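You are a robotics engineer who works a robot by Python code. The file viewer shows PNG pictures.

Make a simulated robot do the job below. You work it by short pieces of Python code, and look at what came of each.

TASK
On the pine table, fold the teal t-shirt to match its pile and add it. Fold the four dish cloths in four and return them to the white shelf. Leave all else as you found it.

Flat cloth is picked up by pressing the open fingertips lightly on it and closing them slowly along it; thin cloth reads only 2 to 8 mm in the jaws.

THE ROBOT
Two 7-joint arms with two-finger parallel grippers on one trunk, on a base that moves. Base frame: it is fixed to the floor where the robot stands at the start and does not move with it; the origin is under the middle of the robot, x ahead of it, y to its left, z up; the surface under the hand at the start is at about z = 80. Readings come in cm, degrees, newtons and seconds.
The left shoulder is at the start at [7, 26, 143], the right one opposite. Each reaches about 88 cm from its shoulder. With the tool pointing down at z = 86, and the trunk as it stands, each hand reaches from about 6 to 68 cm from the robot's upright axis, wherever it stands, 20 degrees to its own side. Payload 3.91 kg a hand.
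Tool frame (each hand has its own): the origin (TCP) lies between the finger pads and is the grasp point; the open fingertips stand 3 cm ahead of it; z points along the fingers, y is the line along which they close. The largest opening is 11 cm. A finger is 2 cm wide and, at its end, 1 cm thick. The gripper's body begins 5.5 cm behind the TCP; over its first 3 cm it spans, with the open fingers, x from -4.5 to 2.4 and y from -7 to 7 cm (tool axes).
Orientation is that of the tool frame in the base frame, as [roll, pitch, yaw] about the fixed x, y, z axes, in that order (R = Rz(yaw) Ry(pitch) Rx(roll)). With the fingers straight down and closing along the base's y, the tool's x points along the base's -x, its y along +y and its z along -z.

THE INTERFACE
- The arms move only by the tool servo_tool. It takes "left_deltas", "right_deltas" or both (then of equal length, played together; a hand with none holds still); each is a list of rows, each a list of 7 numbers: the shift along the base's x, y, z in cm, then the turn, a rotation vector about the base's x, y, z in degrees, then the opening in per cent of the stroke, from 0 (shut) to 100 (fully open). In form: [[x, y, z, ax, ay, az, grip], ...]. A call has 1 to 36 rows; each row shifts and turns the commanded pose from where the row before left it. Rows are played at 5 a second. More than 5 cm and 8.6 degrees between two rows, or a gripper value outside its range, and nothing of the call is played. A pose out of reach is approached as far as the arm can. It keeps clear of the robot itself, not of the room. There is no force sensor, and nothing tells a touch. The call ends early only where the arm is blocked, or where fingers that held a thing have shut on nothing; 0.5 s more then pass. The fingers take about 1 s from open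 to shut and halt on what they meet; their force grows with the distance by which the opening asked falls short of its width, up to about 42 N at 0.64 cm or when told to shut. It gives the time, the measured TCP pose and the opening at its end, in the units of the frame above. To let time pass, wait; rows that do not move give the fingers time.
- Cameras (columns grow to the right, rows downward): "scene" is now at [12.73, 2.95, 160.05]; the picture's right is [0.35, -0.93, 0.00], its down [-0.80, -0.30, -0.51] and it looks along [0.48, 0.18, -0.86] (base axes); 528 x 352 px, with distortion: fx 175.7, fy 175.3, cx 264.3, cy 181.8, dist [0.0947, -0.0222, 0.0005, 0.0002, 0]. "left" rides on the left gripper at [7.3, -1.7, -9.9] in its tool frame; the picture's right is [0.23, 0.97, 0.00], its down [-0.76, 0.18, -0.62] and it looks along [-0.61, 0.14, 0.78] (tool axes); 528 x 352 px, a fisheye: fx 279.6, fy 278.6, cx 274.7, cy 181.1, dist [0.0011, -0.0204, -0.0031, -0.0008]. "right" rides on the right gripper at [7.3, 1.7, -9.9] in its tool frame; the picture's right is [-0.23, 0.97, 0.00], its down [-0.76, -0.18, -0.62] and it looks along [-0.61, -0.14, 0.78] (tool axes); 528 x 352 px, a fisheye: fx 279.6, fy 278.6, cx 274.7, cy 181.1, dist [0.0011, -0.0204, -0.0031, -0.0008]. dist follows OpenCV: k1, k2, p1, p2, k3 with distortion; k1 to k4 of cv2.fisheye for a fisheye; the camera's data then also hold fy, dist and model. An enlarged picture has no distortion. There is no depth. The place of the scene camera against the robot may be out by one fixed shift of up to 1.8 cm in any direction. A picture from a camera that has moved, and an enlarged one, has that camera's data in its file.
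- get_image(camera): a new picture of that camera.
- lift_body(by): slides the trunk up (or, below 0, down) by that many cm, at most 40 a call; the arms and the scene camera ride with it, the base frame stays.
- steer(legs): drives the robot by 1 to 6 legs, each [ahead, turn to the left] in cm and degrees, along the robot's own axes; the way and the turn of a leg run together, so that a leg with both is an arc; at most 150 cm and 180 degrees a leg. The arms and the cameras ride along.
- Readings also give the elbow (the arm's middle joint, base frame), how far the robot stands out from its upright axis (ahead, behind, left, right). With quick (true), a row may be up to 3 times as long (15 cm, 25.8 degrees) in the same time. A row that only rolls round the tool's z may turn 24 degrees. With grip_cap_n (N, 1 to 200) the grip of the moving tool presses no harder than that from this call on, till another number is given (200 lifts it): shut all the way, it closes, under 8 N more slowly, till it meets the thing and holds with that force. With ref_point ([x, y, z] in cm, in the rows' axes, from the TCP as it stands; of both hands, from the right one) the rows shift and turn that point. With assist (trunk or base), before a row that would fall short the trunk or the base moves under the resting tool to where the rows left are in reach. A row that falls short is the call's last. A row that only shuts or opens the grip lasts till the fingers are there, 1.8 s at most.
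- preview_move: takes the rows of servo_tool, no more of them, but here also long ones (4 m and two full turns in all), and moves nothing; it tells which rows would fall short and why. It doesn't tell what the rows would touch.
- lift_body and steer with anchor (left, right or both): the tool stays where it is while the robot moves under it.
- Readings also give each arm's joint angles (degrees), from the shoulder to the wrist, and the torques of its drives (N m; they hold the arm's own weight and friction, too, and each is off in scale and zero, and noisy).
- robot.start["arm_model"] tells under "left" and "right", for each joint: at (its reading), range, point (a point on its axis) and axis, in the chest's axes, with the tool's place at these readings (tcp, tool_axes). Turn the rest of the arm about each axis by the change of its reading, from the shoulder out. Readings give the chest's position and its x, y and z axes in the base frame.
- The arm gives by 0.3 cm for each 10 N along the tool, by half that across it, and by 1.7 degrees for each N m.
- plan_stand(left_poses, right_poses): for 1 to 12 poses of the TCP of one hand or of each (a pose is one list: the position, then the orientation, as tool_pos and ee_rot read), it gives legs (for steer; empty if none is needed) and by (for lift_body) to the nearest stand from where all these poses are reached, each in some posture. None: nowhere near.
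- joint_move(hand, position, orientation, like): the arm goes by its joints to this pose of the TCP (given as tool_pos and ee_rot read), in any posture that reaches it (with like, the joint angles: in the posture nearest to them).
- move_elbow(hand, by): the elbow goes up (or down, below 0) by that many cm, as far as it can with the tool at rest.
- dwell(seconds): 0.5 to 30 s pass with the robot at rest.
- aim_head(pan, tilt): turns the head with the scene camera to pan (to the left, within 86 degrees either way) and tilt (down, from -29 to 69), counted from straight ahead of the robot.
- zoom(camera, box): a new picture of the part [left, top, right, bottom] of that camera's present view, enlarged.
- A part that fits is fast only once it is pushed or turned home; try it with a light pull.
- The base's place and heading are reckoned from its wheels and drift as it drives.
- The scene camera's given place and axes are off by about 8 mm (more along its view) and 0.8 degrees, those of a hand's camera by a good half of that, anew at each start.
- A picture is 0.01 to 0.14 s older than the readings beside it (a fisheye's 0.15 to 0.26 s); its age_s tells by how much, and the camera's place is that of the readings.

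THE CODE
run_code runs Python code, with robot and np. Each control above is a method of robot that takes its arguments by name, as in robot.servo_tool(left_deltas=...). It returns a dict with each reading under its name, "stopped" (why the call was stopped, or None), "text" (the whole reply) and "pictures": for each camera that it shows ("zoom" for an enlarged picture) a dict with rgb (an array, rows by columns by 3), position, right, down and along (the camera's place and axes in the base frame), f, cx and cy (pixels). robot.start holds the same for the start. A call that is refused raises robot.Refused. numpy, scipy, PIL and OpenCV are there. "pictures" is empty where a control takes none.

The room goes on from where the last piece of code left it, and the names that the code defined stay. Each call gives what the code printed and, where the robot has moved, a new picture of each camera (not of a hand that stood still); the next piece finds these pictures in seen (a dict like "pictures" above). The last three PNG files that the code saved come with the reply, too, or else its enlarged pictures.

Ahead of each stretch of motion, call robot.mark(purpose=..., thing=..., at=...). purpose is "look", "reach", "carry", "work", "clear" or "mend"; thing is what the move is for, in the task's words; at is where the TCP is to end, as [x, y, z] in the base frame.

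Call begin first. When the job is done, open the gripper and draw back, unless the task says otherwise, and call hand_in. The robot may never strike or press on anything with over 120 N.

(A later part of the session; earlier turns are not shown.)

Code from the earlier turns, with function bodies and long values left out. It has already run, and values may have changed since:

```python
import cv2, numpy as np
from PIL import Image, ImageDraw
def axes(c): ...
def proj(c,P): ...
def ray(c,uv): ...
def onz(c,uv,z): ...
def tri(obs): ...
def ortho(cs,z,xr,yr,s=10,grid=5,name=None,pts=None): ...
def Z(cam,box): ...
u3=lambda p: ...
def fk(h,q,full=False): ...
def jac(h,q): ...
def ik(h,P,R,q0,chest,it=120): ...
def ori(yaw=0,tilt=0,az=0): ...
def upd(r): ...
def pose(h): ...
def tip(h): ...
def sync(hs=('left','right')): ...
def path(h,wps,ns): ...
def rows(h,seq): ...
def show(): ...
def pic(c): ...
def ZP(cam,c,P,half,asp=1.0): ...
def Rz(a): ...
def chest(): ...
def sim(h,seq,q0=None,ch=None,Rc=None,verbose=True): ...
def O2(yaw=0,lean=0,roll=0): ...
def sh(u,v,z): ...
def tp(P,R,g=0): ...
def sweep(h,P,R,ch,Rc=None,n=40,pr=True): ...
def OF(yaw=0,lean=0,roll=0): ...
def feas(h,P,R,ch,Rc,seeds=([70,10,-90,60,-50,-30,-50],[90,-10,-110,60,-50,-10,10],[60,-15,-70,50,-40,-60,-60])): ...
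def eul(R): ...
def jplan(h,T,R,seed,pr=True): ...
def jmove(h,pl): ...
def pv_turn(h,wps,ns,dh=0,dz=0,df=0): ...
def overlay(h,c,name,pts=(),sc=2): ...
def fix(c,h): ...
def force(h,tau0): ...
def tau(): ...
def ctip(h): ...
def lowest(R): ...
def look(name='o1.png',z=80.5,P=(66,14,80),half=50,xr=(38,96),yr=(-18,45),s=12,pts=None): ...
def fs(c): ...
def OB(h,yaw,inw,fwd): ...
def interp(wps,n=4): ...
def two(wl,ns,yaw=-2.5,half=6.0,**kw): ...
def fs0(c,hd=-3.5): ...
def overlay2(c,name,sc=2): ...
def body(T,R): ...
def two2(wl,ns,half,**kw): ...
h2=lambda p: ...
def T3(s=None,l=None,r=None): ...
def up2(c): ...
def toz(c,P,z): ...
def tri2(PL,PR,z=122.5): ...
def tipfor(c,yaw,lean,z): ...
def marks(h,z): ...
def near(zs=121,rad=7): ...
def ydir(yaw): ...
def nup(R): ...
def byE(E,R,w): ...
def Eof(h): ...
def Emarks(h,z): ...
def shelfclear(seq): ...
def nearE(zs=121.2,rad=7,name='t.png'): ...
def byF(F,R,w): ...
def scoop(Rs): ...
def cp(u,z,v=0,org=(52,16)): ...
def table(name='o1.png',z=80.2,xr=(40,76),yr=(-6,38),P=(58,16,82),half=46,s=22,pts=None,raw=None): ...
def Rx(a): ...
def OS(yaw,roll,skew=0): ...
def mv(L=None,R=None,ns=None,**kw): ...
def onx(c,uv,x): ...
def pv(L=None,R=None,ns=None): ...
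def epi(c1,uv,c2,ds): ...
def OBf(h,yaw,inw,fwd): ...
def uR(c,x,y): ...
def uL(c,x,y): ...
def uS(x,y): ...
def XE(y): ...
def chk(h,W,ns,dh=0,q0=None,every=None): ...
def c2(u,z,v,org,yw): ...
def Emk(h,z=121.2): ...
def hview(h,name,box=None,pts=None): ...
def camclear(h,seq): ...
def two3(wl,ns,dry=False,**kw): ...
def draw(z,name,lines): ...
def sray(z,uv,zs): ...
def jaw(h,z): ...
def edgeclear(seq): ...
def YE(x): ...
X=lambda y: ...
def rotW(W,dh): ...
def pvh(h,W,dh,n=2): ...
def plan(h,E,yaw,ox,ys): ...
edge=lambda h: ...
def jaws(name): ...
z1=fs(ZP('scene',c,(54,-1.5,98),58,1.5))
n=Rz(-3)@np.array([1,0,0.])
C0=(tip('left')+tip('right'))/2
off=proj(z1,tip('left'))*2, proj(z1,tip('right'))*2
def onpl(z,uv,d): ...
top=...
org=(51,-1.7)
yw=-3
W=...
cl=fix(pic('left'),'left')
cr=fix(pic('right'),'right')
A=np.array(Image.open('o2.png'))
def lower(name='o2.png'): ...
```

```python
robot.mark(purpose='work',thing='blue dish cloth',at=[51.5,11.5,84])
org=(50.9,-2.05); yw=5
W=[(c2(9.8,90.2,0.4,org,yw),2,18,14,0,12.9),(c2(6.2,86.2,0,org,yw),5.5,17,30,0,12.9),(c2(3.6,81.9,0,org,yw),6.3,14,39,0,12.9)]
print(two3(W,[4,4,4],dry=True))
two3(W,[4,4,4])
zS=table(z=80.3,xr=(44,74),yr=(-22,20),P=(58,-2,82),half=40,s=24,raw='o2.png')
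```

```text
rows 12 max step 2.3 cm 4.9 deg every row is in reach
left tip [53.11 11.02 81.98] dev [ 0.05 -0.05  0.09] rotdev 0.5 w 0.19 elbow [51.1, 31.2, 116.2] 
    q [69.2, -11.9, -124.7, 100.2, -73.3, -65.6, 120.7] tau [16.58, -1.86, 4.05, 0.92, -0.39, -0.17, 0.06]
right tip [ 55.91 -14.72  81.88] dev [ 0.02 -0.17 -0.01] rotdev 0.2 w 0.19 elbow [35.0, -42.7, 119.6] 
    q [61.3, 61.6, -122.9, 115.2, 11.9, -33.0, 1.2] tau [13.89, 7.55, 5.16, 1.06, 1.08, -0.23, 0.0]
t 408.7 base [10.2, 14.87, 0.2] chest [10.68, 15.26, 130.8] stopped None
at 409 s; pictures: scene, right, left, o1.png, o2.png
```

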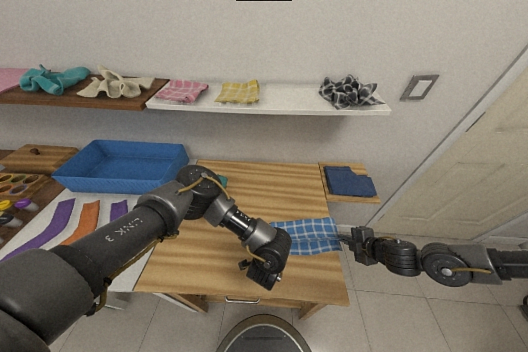

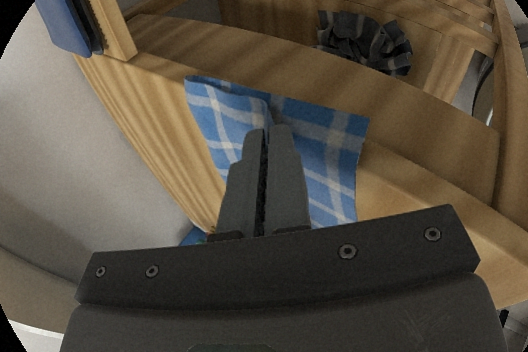

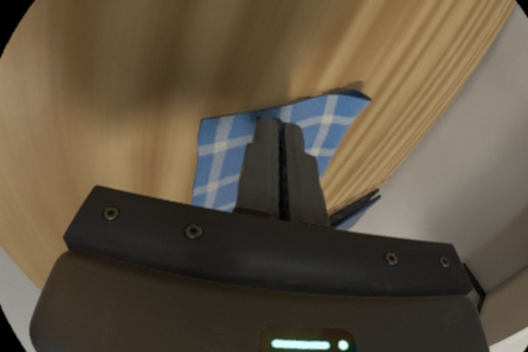

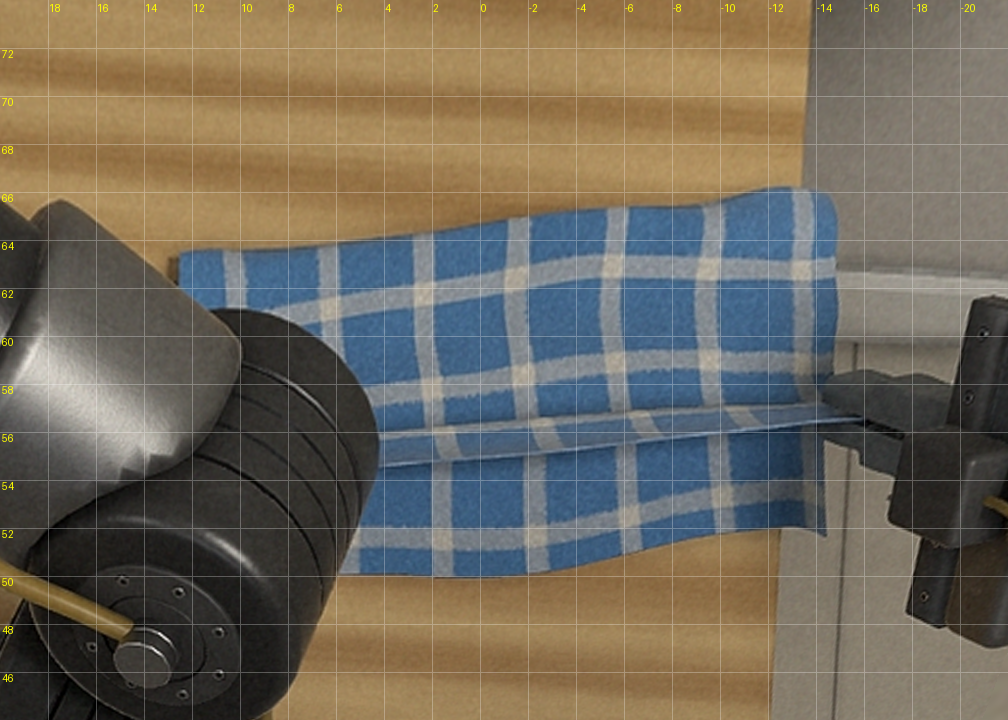

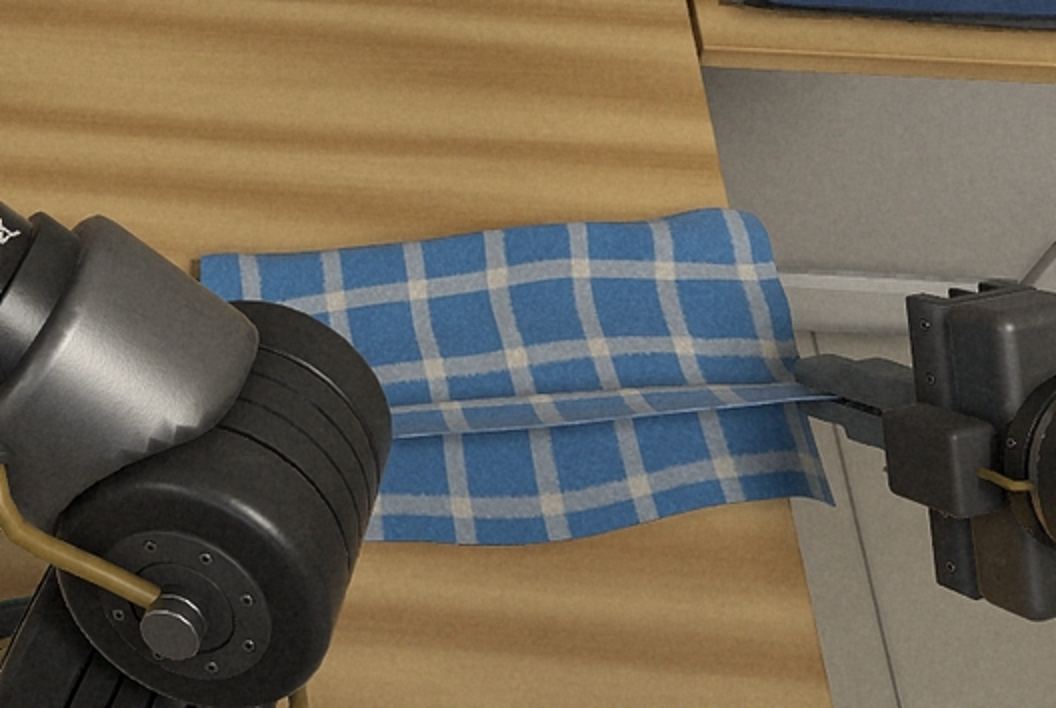

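```python
robot.mark(purpose='clear',thing='blue dish cloth',at=[51,15,85])
two3([(c2(3.0,81.9,0,org,yw),6.3,14,39,0,12.9)],[1],quiet=True)
two3([(c2(3.2,82.3,0,org,yw),6.3,14,38,1.5,12.9)],[3],quiet=True)
two3([(c2(2.9,82.5,0,org,yw),6.3,15,36,1.8,16.4)],[3],quiet=True)
robot.mark(purpose='reach',thing='blue dish cloth',at=[56,-20,81])
Rp=OS(2,66)
Lw=[((53,19,87),OBf('left',3,15,33),2.5),((55,24,95),OBf('left',-3,12,36),4),((58,26,102),OBf('left',-8,8,42),5)]
Rw=[((56,-20,84.5),OBf('right',25,24,22),3),byE([56.2,-18,85],OS(-10,52),5.5),byE([56.3,-14.0,83],Rp,7.5)]
print(pv(L=Lw,R=Rw,ns=[3,6,4])); s=path('right',Rw,[3,6,4]); print(edgeclear(s)); assert edgeclear(s).min()>0.4
mv(L=Lw,R=Rw,ns=[3,6,4])
zS=table(z=80.3,xr=(44,74),yr=(-22,20),P=(58,-2,82),half=40,s=24,raw='o2.png')
zr=hview('right','o3.png',pts=Emk('right',80.3))
```

```text
rows 15 max step 2.1 cm 7.5 deg every row is in reach
[5.9 7.1 7.5 7.6 7.5 7.4 7.2 7.  6.7 6.3 5.4 4.2 3. ]
left tip [ 57.88  26.02 102.05] dev [-0.12  0.01  0.05] rotdev 0.3 w 4.99 elbow [54.41, 45.4, 138.6] 
    q [104.5, 9.6, -125.1, 139.4, -70.3, -55.0, 118.0] tau [19.48, 0.39, 3.72, 0.02, -0.47, -0.66, 0.17]
right tip [ 56.26 -15.67  79.61] dev [-0.09 -0.16  0.03] rotdev 0.3 w 7.52 elbow [39.4, -37.1, 114.1] 
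    q [54.9, 48.4, -117.3, 59.4, 5.6, 63.7, -48.4] tau [19.13, 9.65, 4.84, -1.06, 1.01, 0.34, -0.06]
t 415.8 base [10.2, 14.87, 0.2] chest [10.67, 15.23, 130.83] stopped None
at 416 s; pictures: scene, right, left, o1.png, o2.png, o3.png
```

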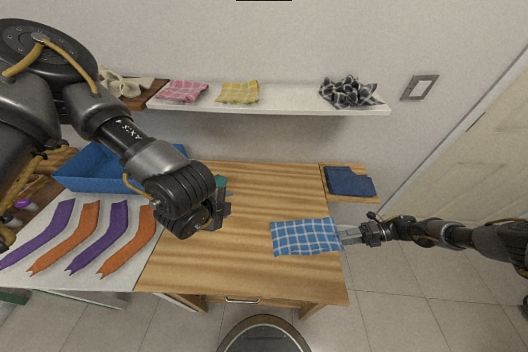

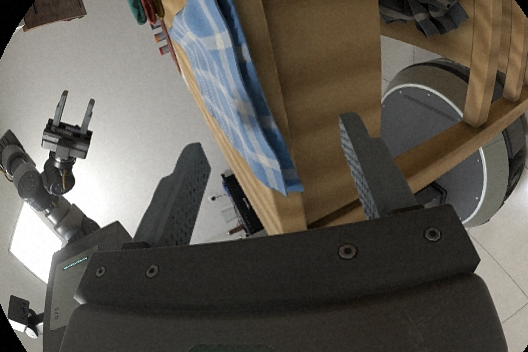

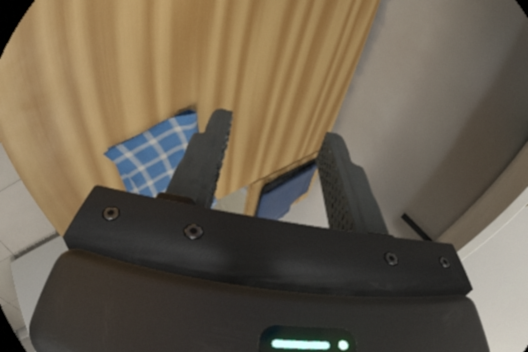

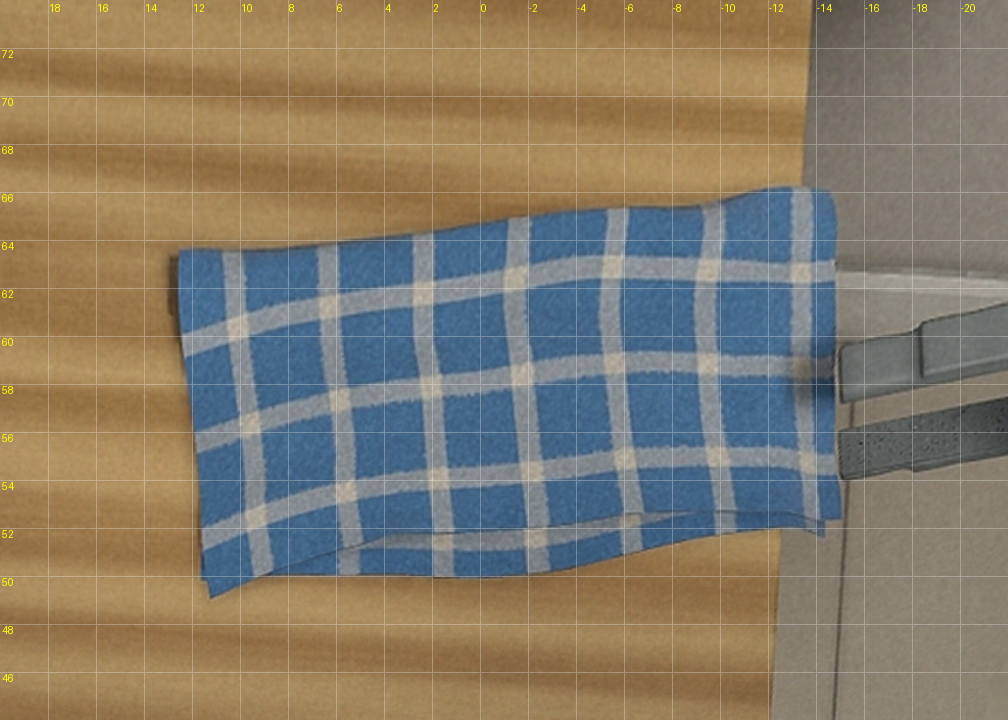

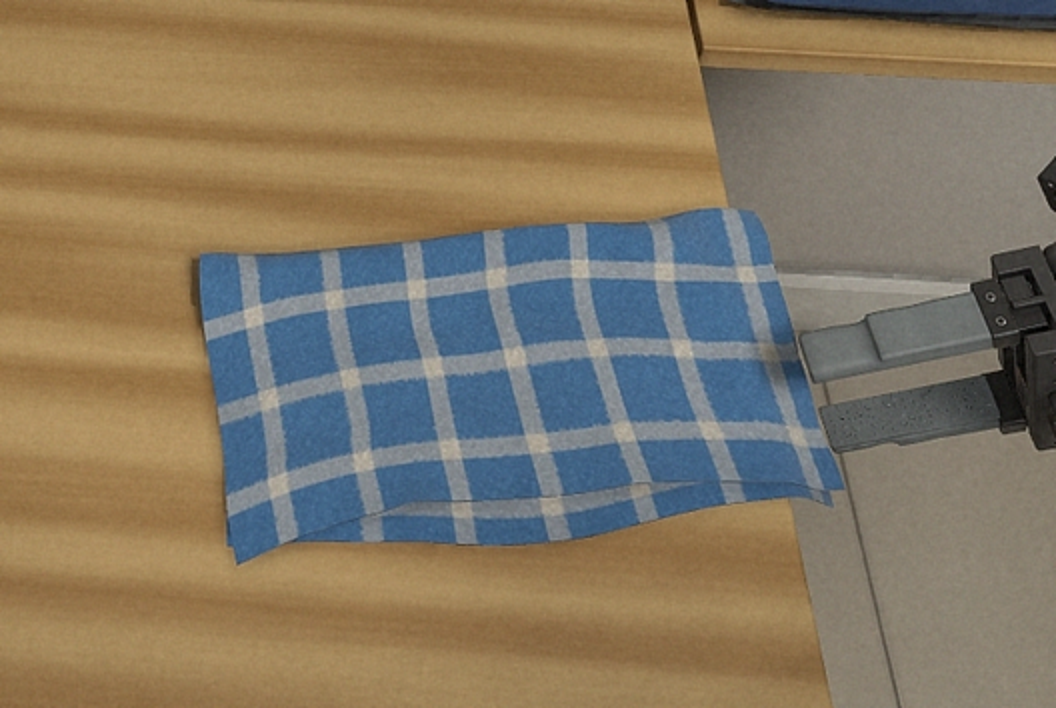

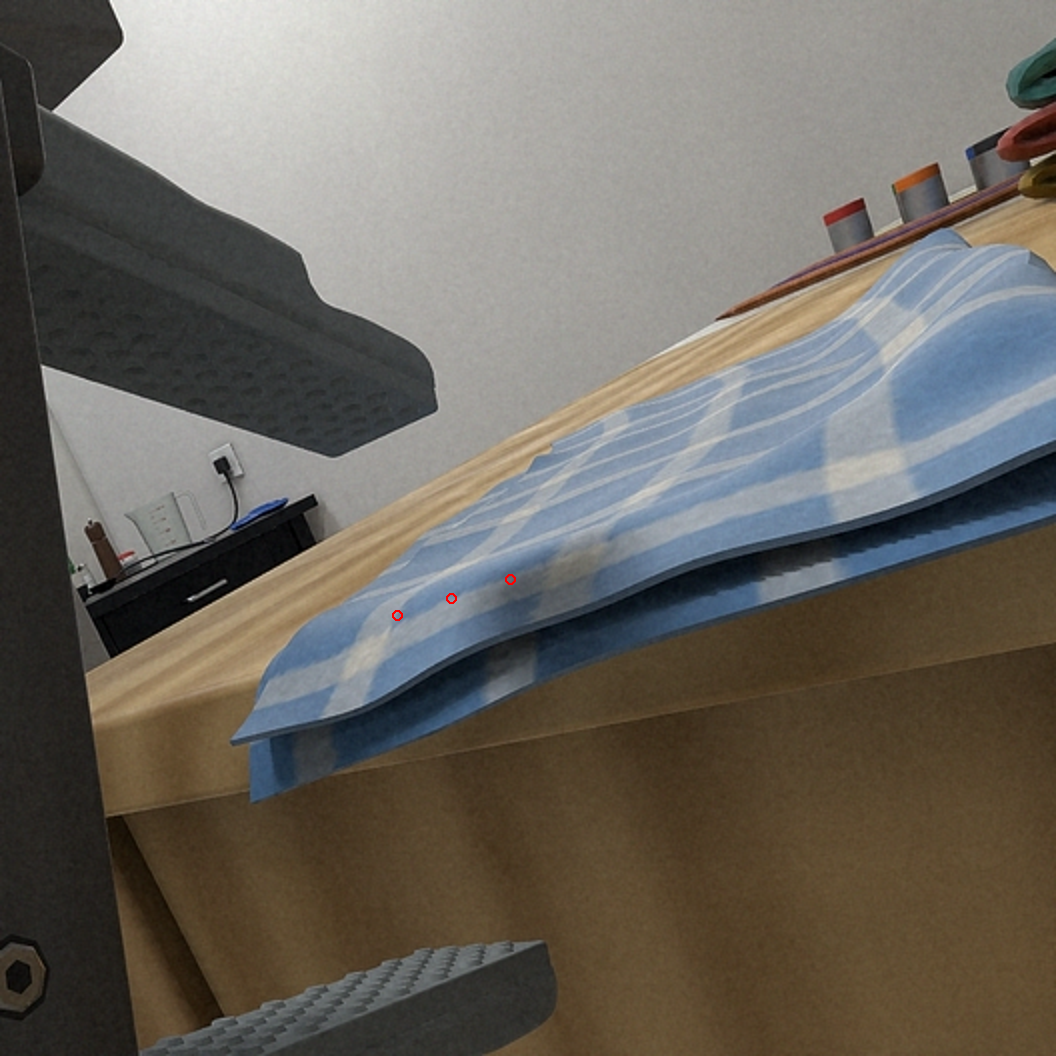

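```python
robot.mark(purpose='reach',thing='blue dish cloth',at=[56,-16.5,81])
xc=56.2; Rp2=OS(2,79)
W=[byE([xc,-12.7,81.2],OS(2,74),6.3),byE([xc,-12.7,80.05],OS(2,77),5.6),byE([xc,YE(xc)+0.3,80.05],Rp2,4.6)]
print(edgeclear(path('right',W,[2,2,2])))
mv(R=W,ns=[2,2,2],quiet=True)
zr=hview('right','o1.png')
W=[byE([xc,YE(xc)-0.05,80.25],Rp2,2.6),byE([xc,YE(xc)-0.3,80.45],Rp2,0),(None,None,0)]
mv(R=W,ns=[3,3,2])
zr=hview('right','o2.png')
zS=table(name='o3.png',z=80.3,xr=(44,74),yr=(-22,20),P=(58,-2,82),half=40,s=24)
```

```text
[ 2.   1.2  0.5  0.  -0.1  0. ]
left tip [ 57.87  25.98 102.05] dev [-0.13 -0.02  0.05] rotdev 0.2 w 4.99 elbow [54.5, 45.3, 138.6] 
    q [104.5, 9.6, -125.1, 139.4, -70.3, -55.0, 118.1] tau [18.28, 1.09, 4.07, -0.07, -0.35, -0.4, 0.06]
right tip [ 56.14 -13.8   80.42] dev [-0.06 -0.13 -0.04] rotdev 0.3 w 0.29 elbow [37.9, -34.5, 109.2] 
    q [44.0, 43.7, -102.9, 48.0, 9.0, 78.3, -45.7] tau [18.48, 10.48, 4.24, -1.11, 0.88, 0.38, -0.01]
t 419.3 base [10.2, 14.87, 0.2] chest [10.65, 15.23, 130.82] stopped None
at 419 s; pictures: scene, right, o1.png, o2.png, o3.png
```

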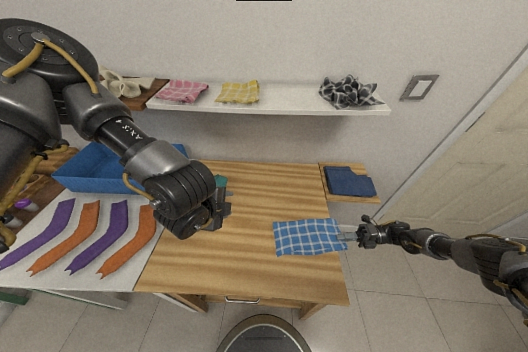

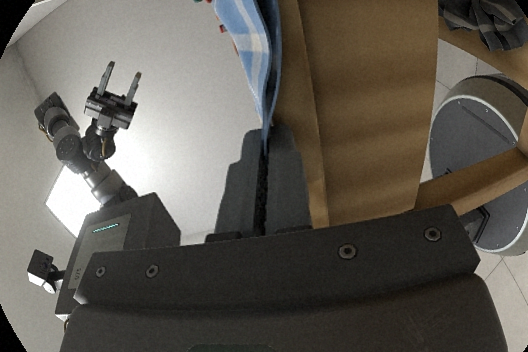

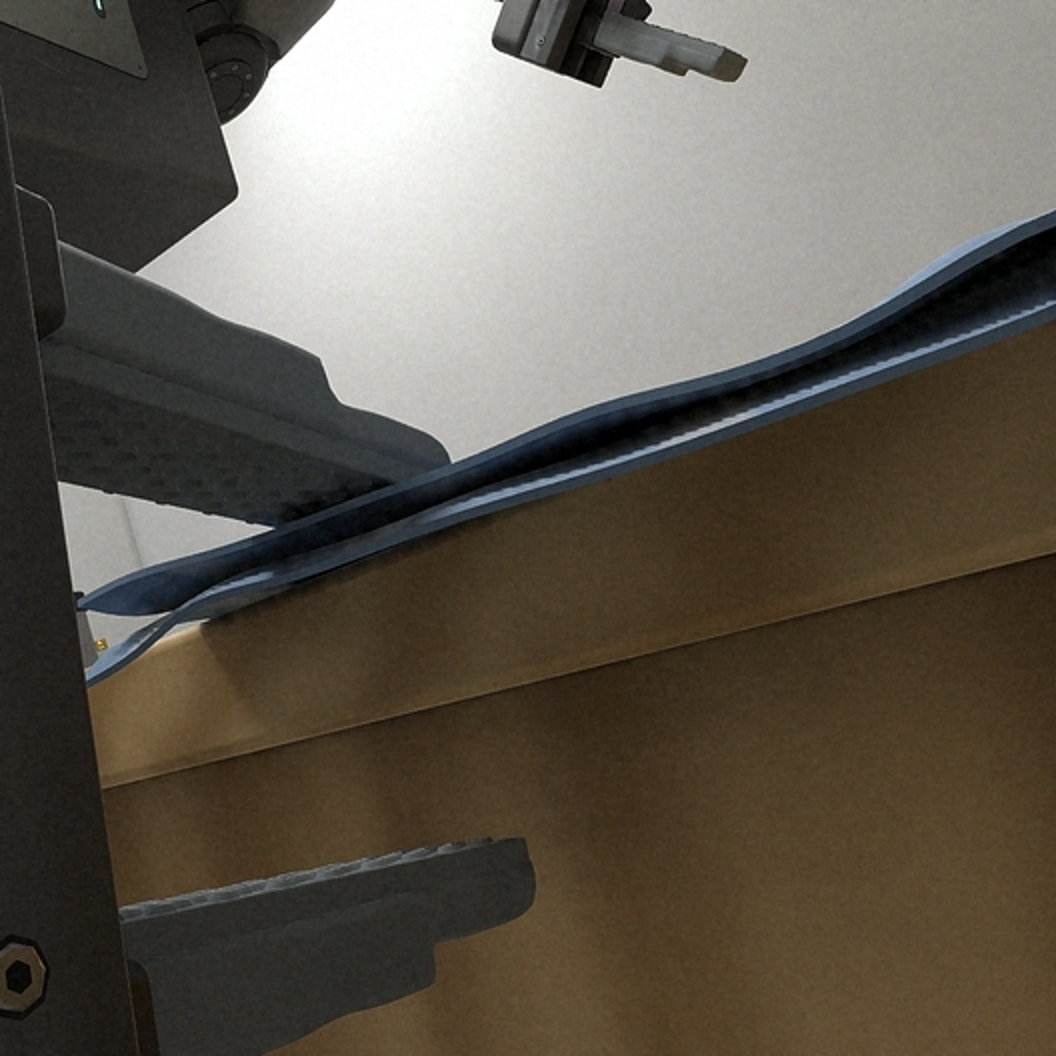

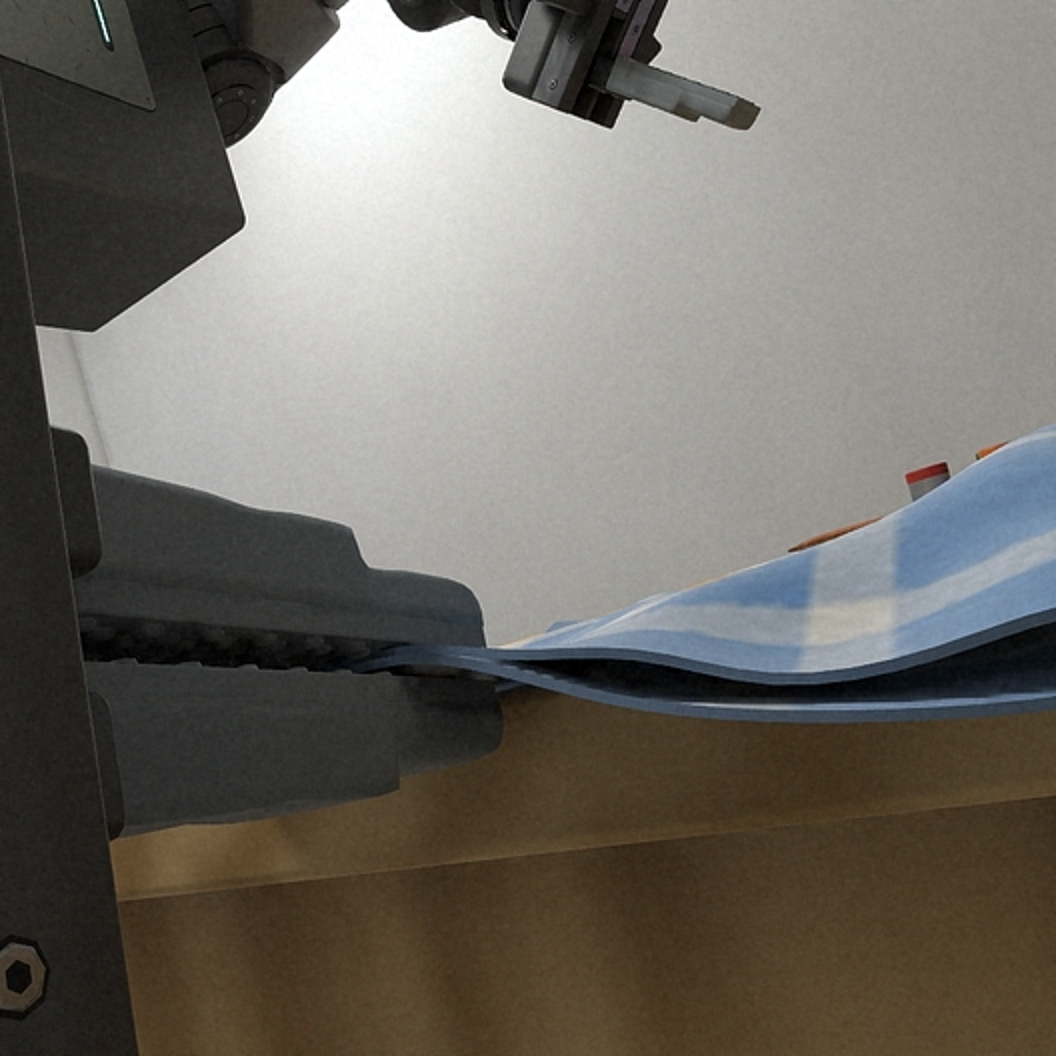

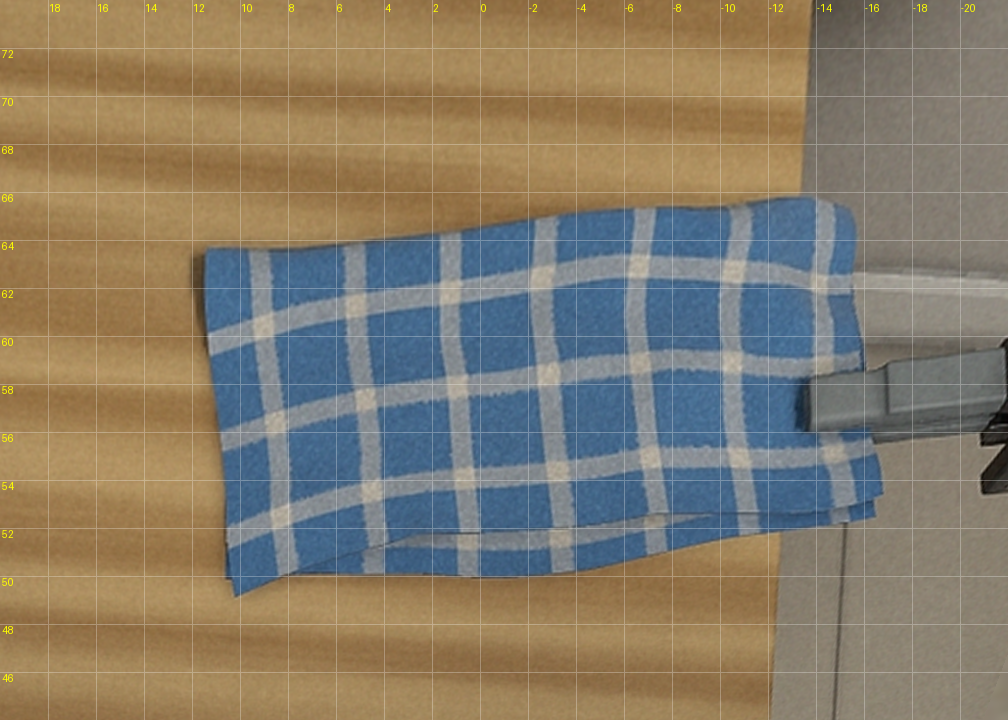

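```python
robot.mark(purpose='work',thing='blue dish cloth',at=[56,-23,93.5])
mv(R=[((56.2,-17.8,81.6),OS(2,66),0),((56.2,-21.2,85.2),OS(1,45),0),((56.1,-22.1,90.6),OS(1,16),0)],ns=[3,4,4])
zS=table(z=80.3,xr=(44,74),yr=(-26,12),P=(57,-12,83),half=40,s=24,raw='o2.png')
ortho([fix(pic('right'),'right')],80.4,(46,72),(-16,6),s=30,grid=2,name='o3.png')
```

```text
left tip [ 57.89  25.96 102.02] dev [-0.11 -0.05  0.02] rotdev 0.3 w 4.99 elbow [54.5, 45.4, 138.5] 
    q [104.3, 9.6, -125.1, 139.3, -70.3, -55.1, 117.9] tau [18.85, 1.15, 3.58, 0.09, -0.37, -0.58, 0.06]
right tip [ 56.04 -22.27  90.61] dev [-0.06 -0.16  0.02] rotdev 0.2 w 0.29 elbow [39.0, -42.2, 130.5] 
    q [93.2, 60.4, -121.0, 104.6, -51.5, 6.5, -48.3] tau [18.72, -0.87, 7.16, -0.52, 0.41, 0.12, 0.0]
t 422.1 base [10.2, 14.87, 0.2] chest [10.67, 15.22, 130.89] stopped None
at 422 s; pictures: scene, right, o1.png, o2.png, o3.png
```

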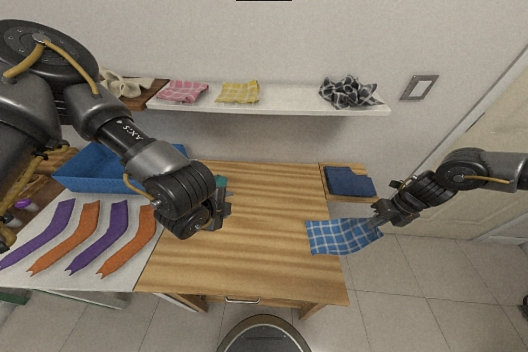

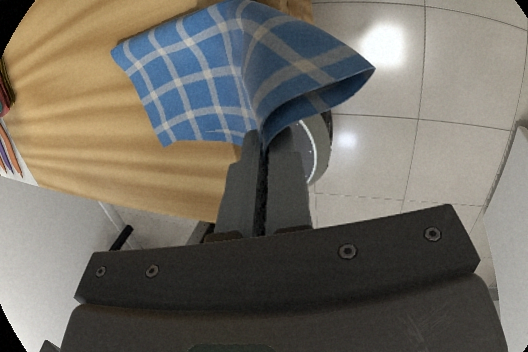

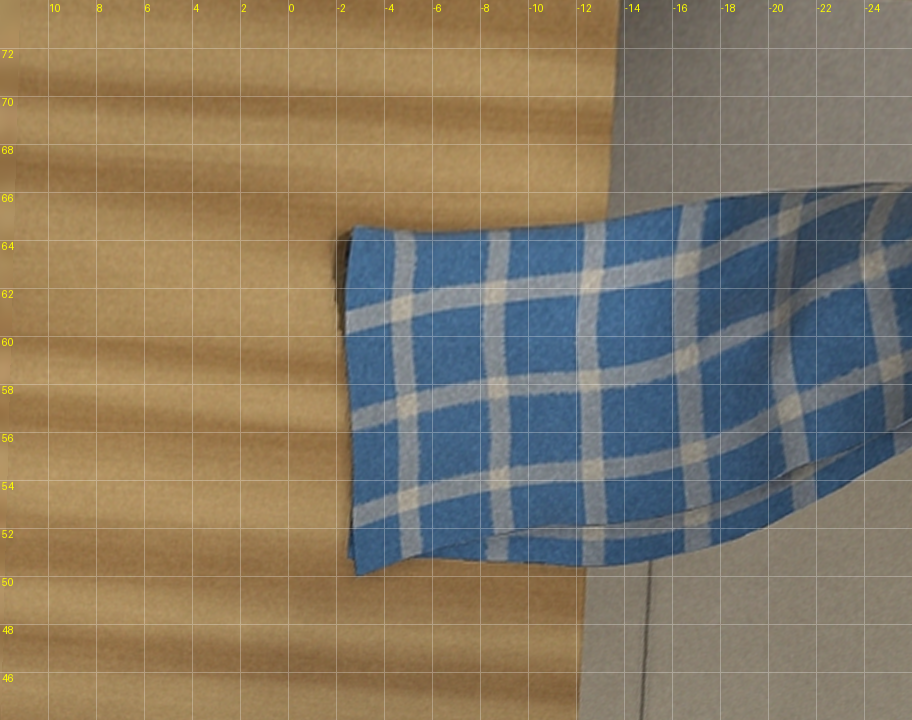

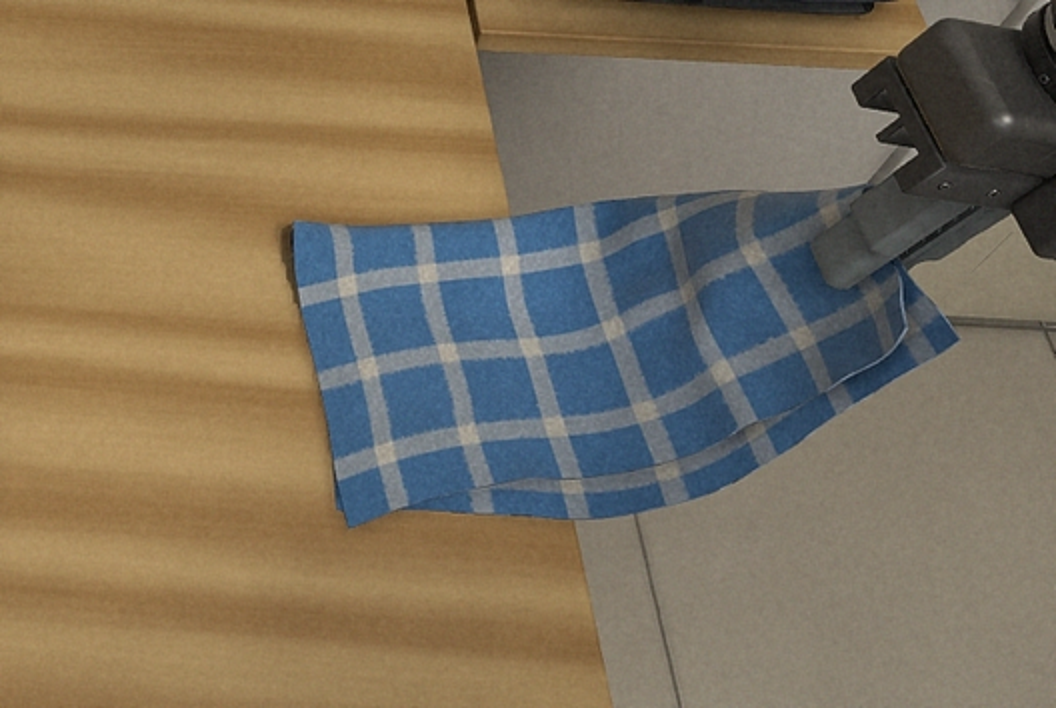

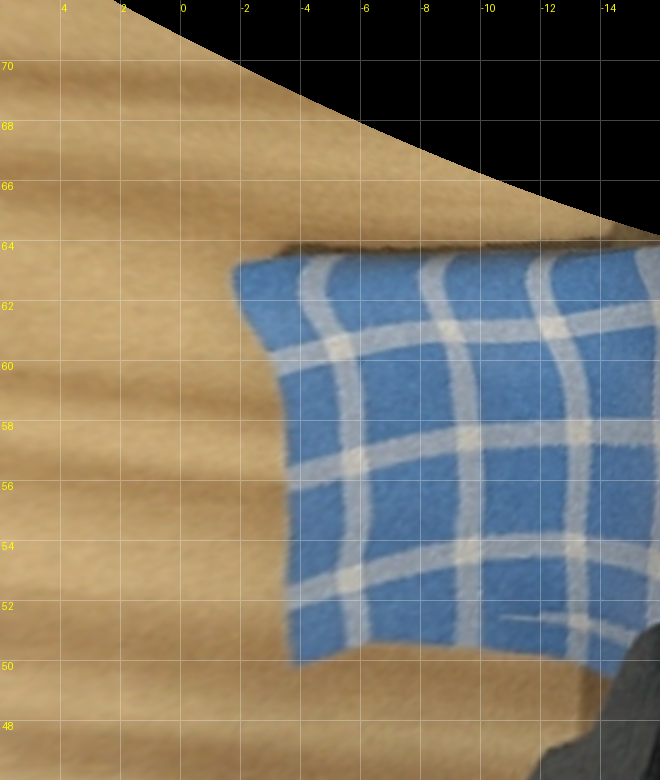

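```python
robot.mark(purpose='work',thing='blue dish cloth',at=[54.4,-4,84.4])
Rf=OS(2,-44)
W=[((55.4,-16.6,92.6),OS(2,-6),0),((54.9,-11,89.3),OS(2,-26),0),((54.6,-7.7,85),OS(2,-38),0),((54.5,-6.2,82.3),Rf,0)]
t=pv(R=W,ns=[4,4,4,3]); print(t)
if 'every row' not in t:
    for roll in (-40,-36):
        Rf=OS(2,roll); W[-1]=(W[-1][0],Rf,0); W[-2]=(W[-2][0],OS(2,roll+5),0); t=pv(R=W,ns=[4,4,4,3]); print(roll,t)
        if 'every row' in t: break
mv(R=W,ns=[4,4,4,3])
zS=table(z=80.5,xr=(44,74),yr=(-24,8),P=(56,-9,82),half=28,s=26,raw='o2.png')
```

```text
rows 15 max step 2.0 cm 5.5 deg every row is in reach
left tip [ 57.9   25.99 102.02] dev [-0.1  -0.01  0.02] rotdev 0.2 w 4.99 elbow [54.5, 45.4, 138.5] 
    q [104.2, 9.6, -125.1, 139.3, -70.3, -55.2, 117.9] tau [18.53, 1.01, 4.05, -0.38, -0.39, -0.56, 0.07]
right tip [54.48 -6.34 82.33] dev [-0.02 -0.14  0.03] rotdev 0.2 w 0.29 elbow [53.2, 0.0, 122.4] 
    q [80.3, -13.3, -144.4, 81.2, -80.9, 2.9, 6.3] tau [23.9, -0.77, 3.06, -0.86, -1.2, -0.09, 0.1]
t 425.9 base [10.2, 14.87, 0.2] chest [10.67, 15.26, 130.95] stopped None
at 426 s; pictures: scene, right, o1.png, o2.png
```

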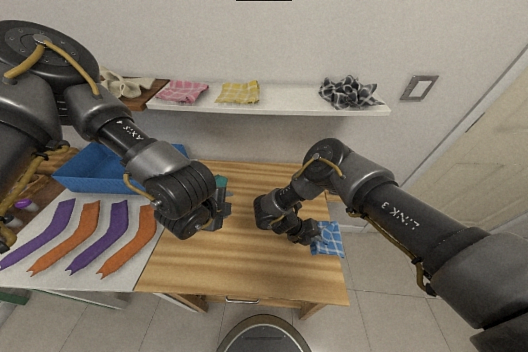

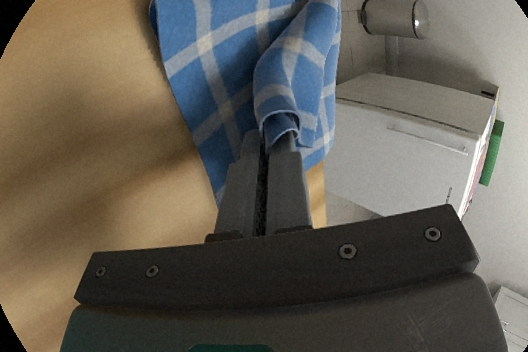

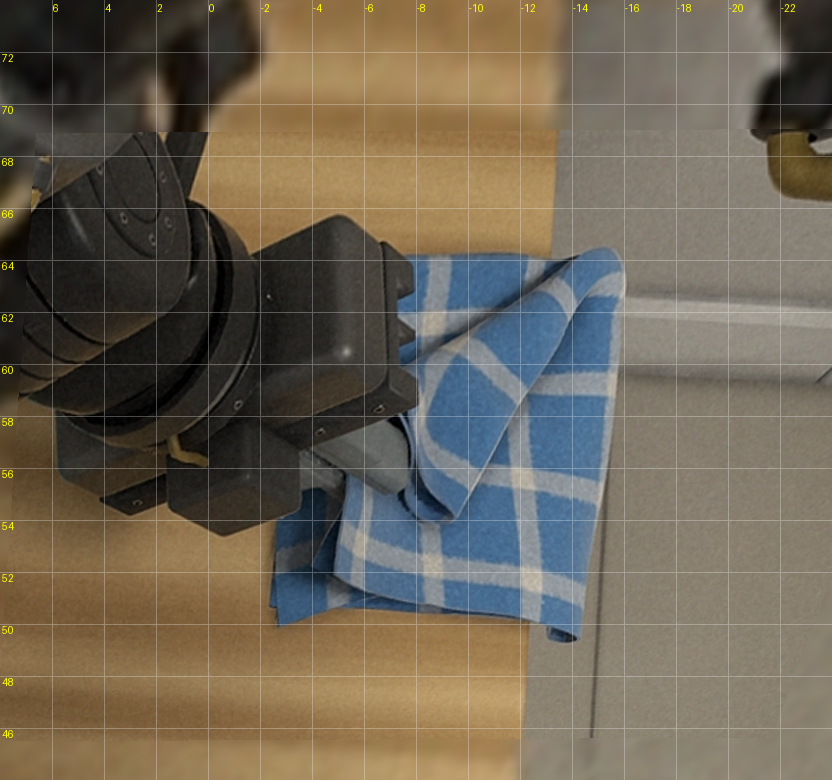

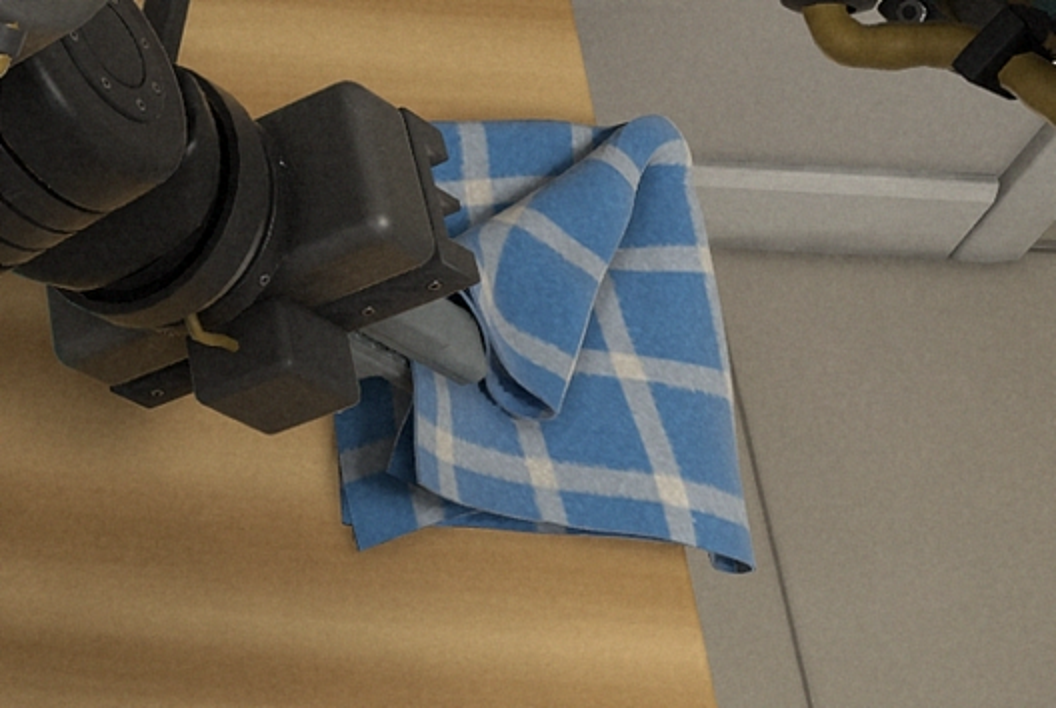

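```python
zr=fix(Z('right',[180,0,380,200]),'right'); Image.fromarray(up2(zr)).save('o1.png')
c=pic('scene'); z1=fs(ZP('scene',c,(57,-9,82),16,1.5)); Image.fromarray(up2(z1)).save('o2.png')
print(zr['position'])
```

```text
[61.59  1.41 92.85]
at 426 s; pictures: o1.png, o2.png
```

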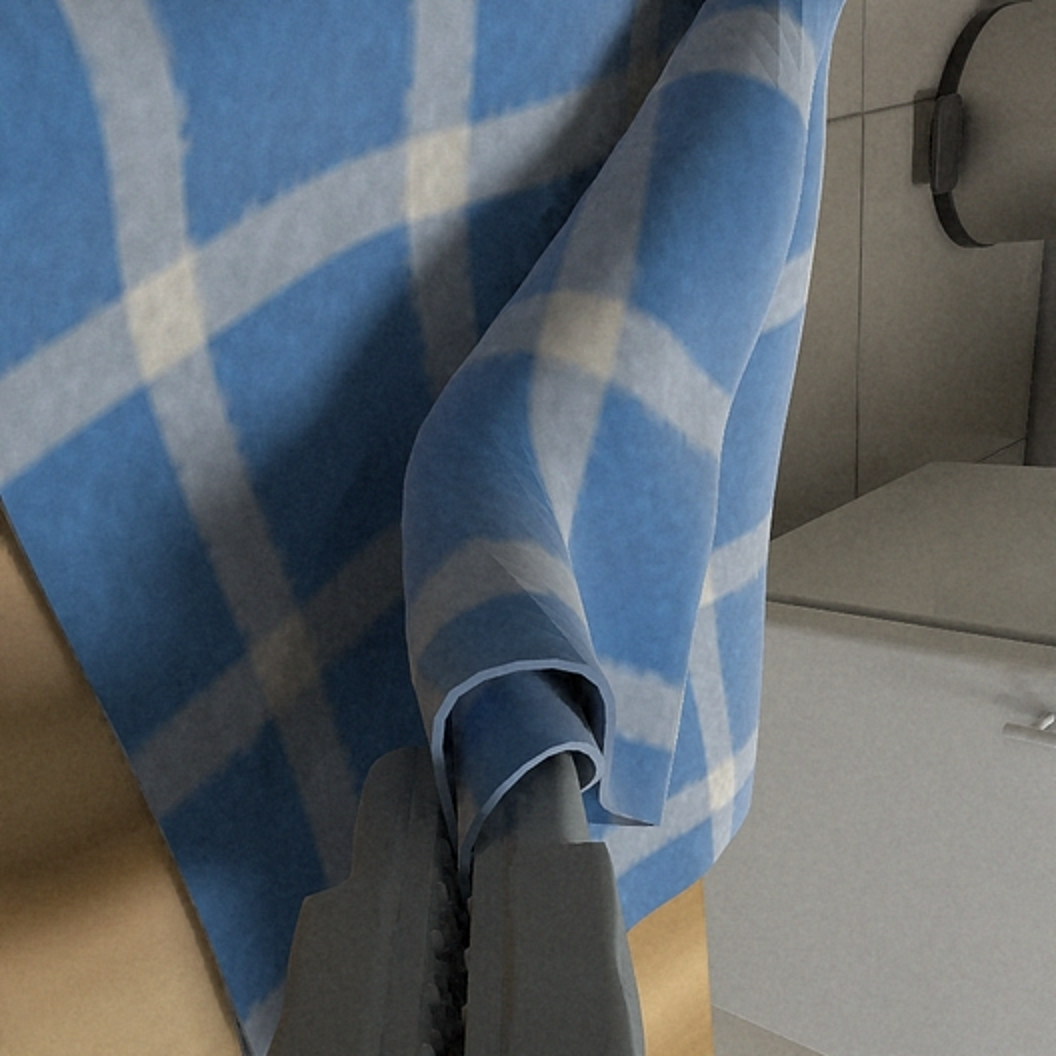

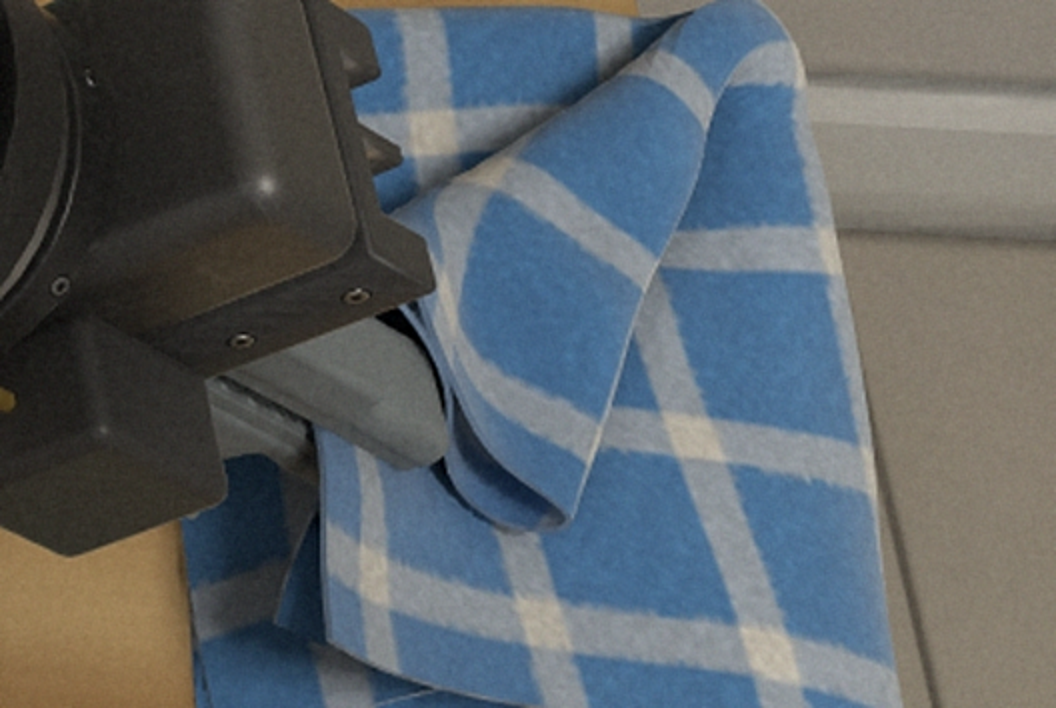

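```python
robot.mark(purpose='clear',thing='blue dish cloth',at=[55,-1,88])
T=np.array([54.5,-6.2,82.3])
mv(R=[(T+[0,0,0.15],Rf,1.4)],ns=[1],quiet=True)
W=[(T+[0.2,3.0,1.3],OS(2,-42),1.6),(T+[0.3,3.9,4],OS(2,-38),1.8)]
print(pv(R=W,ns=[4,2]))
mv(R=W,ns=[4,2],quiet=True)
zr=fix(Z('right',[160,0,400,240]),'right'); Image.fromarray(up2(zr)).save('o3.png')
robot.mark(purpose='reach',thing='blue dish cloth',at=[56,-20,92])
W=[((55,-7.5,91),OS(2,-14),2.5),((55.5,-17.5,90),OS(0,18),3.5)]
mv(R=W,ns=[4,5])
zS=table(z=80.5,xr=(44,74),yr=(-24,8),P=(56,-9,82),half=28,s=26,raw='o2.png')
```

```text
rows 6 max step 1.7 cm 2.0 deg every row is in reach
left tip [ 57.91  25.99 102.02] dev [-0.09 -0.01  0.02] rotdev 0.3 w 4.99 elbow [54.4, 45.4, 138.5] 
    q [104.6, 9.6, -125.0, 139.4, -70.4, -54.9, 118.1] tau [18.38, 0.66, 3.41, 0.14, -0.36, -0.56, 0.07]
right tip [ 55.46 -17.63  89.95] dev [-0.04 -0.14 -0.05] rotdev 0.4 w 3.58 elbow [40.8, -40.9, 130.2] 
    q [93.0, 57.0, -123.3, 108.6, -46.3, 4.2, -41.3] tau [19.22, -0.59, 7.43, -0.26, 0.53, 0.09, -0.04]
t 432.5 base [10.2, 14.87, 0.2] chest [10.68, 15.26, 130.74] stopped None
at 432 s; pictures: scene, right, o3.png, o1.png, o2.png
```

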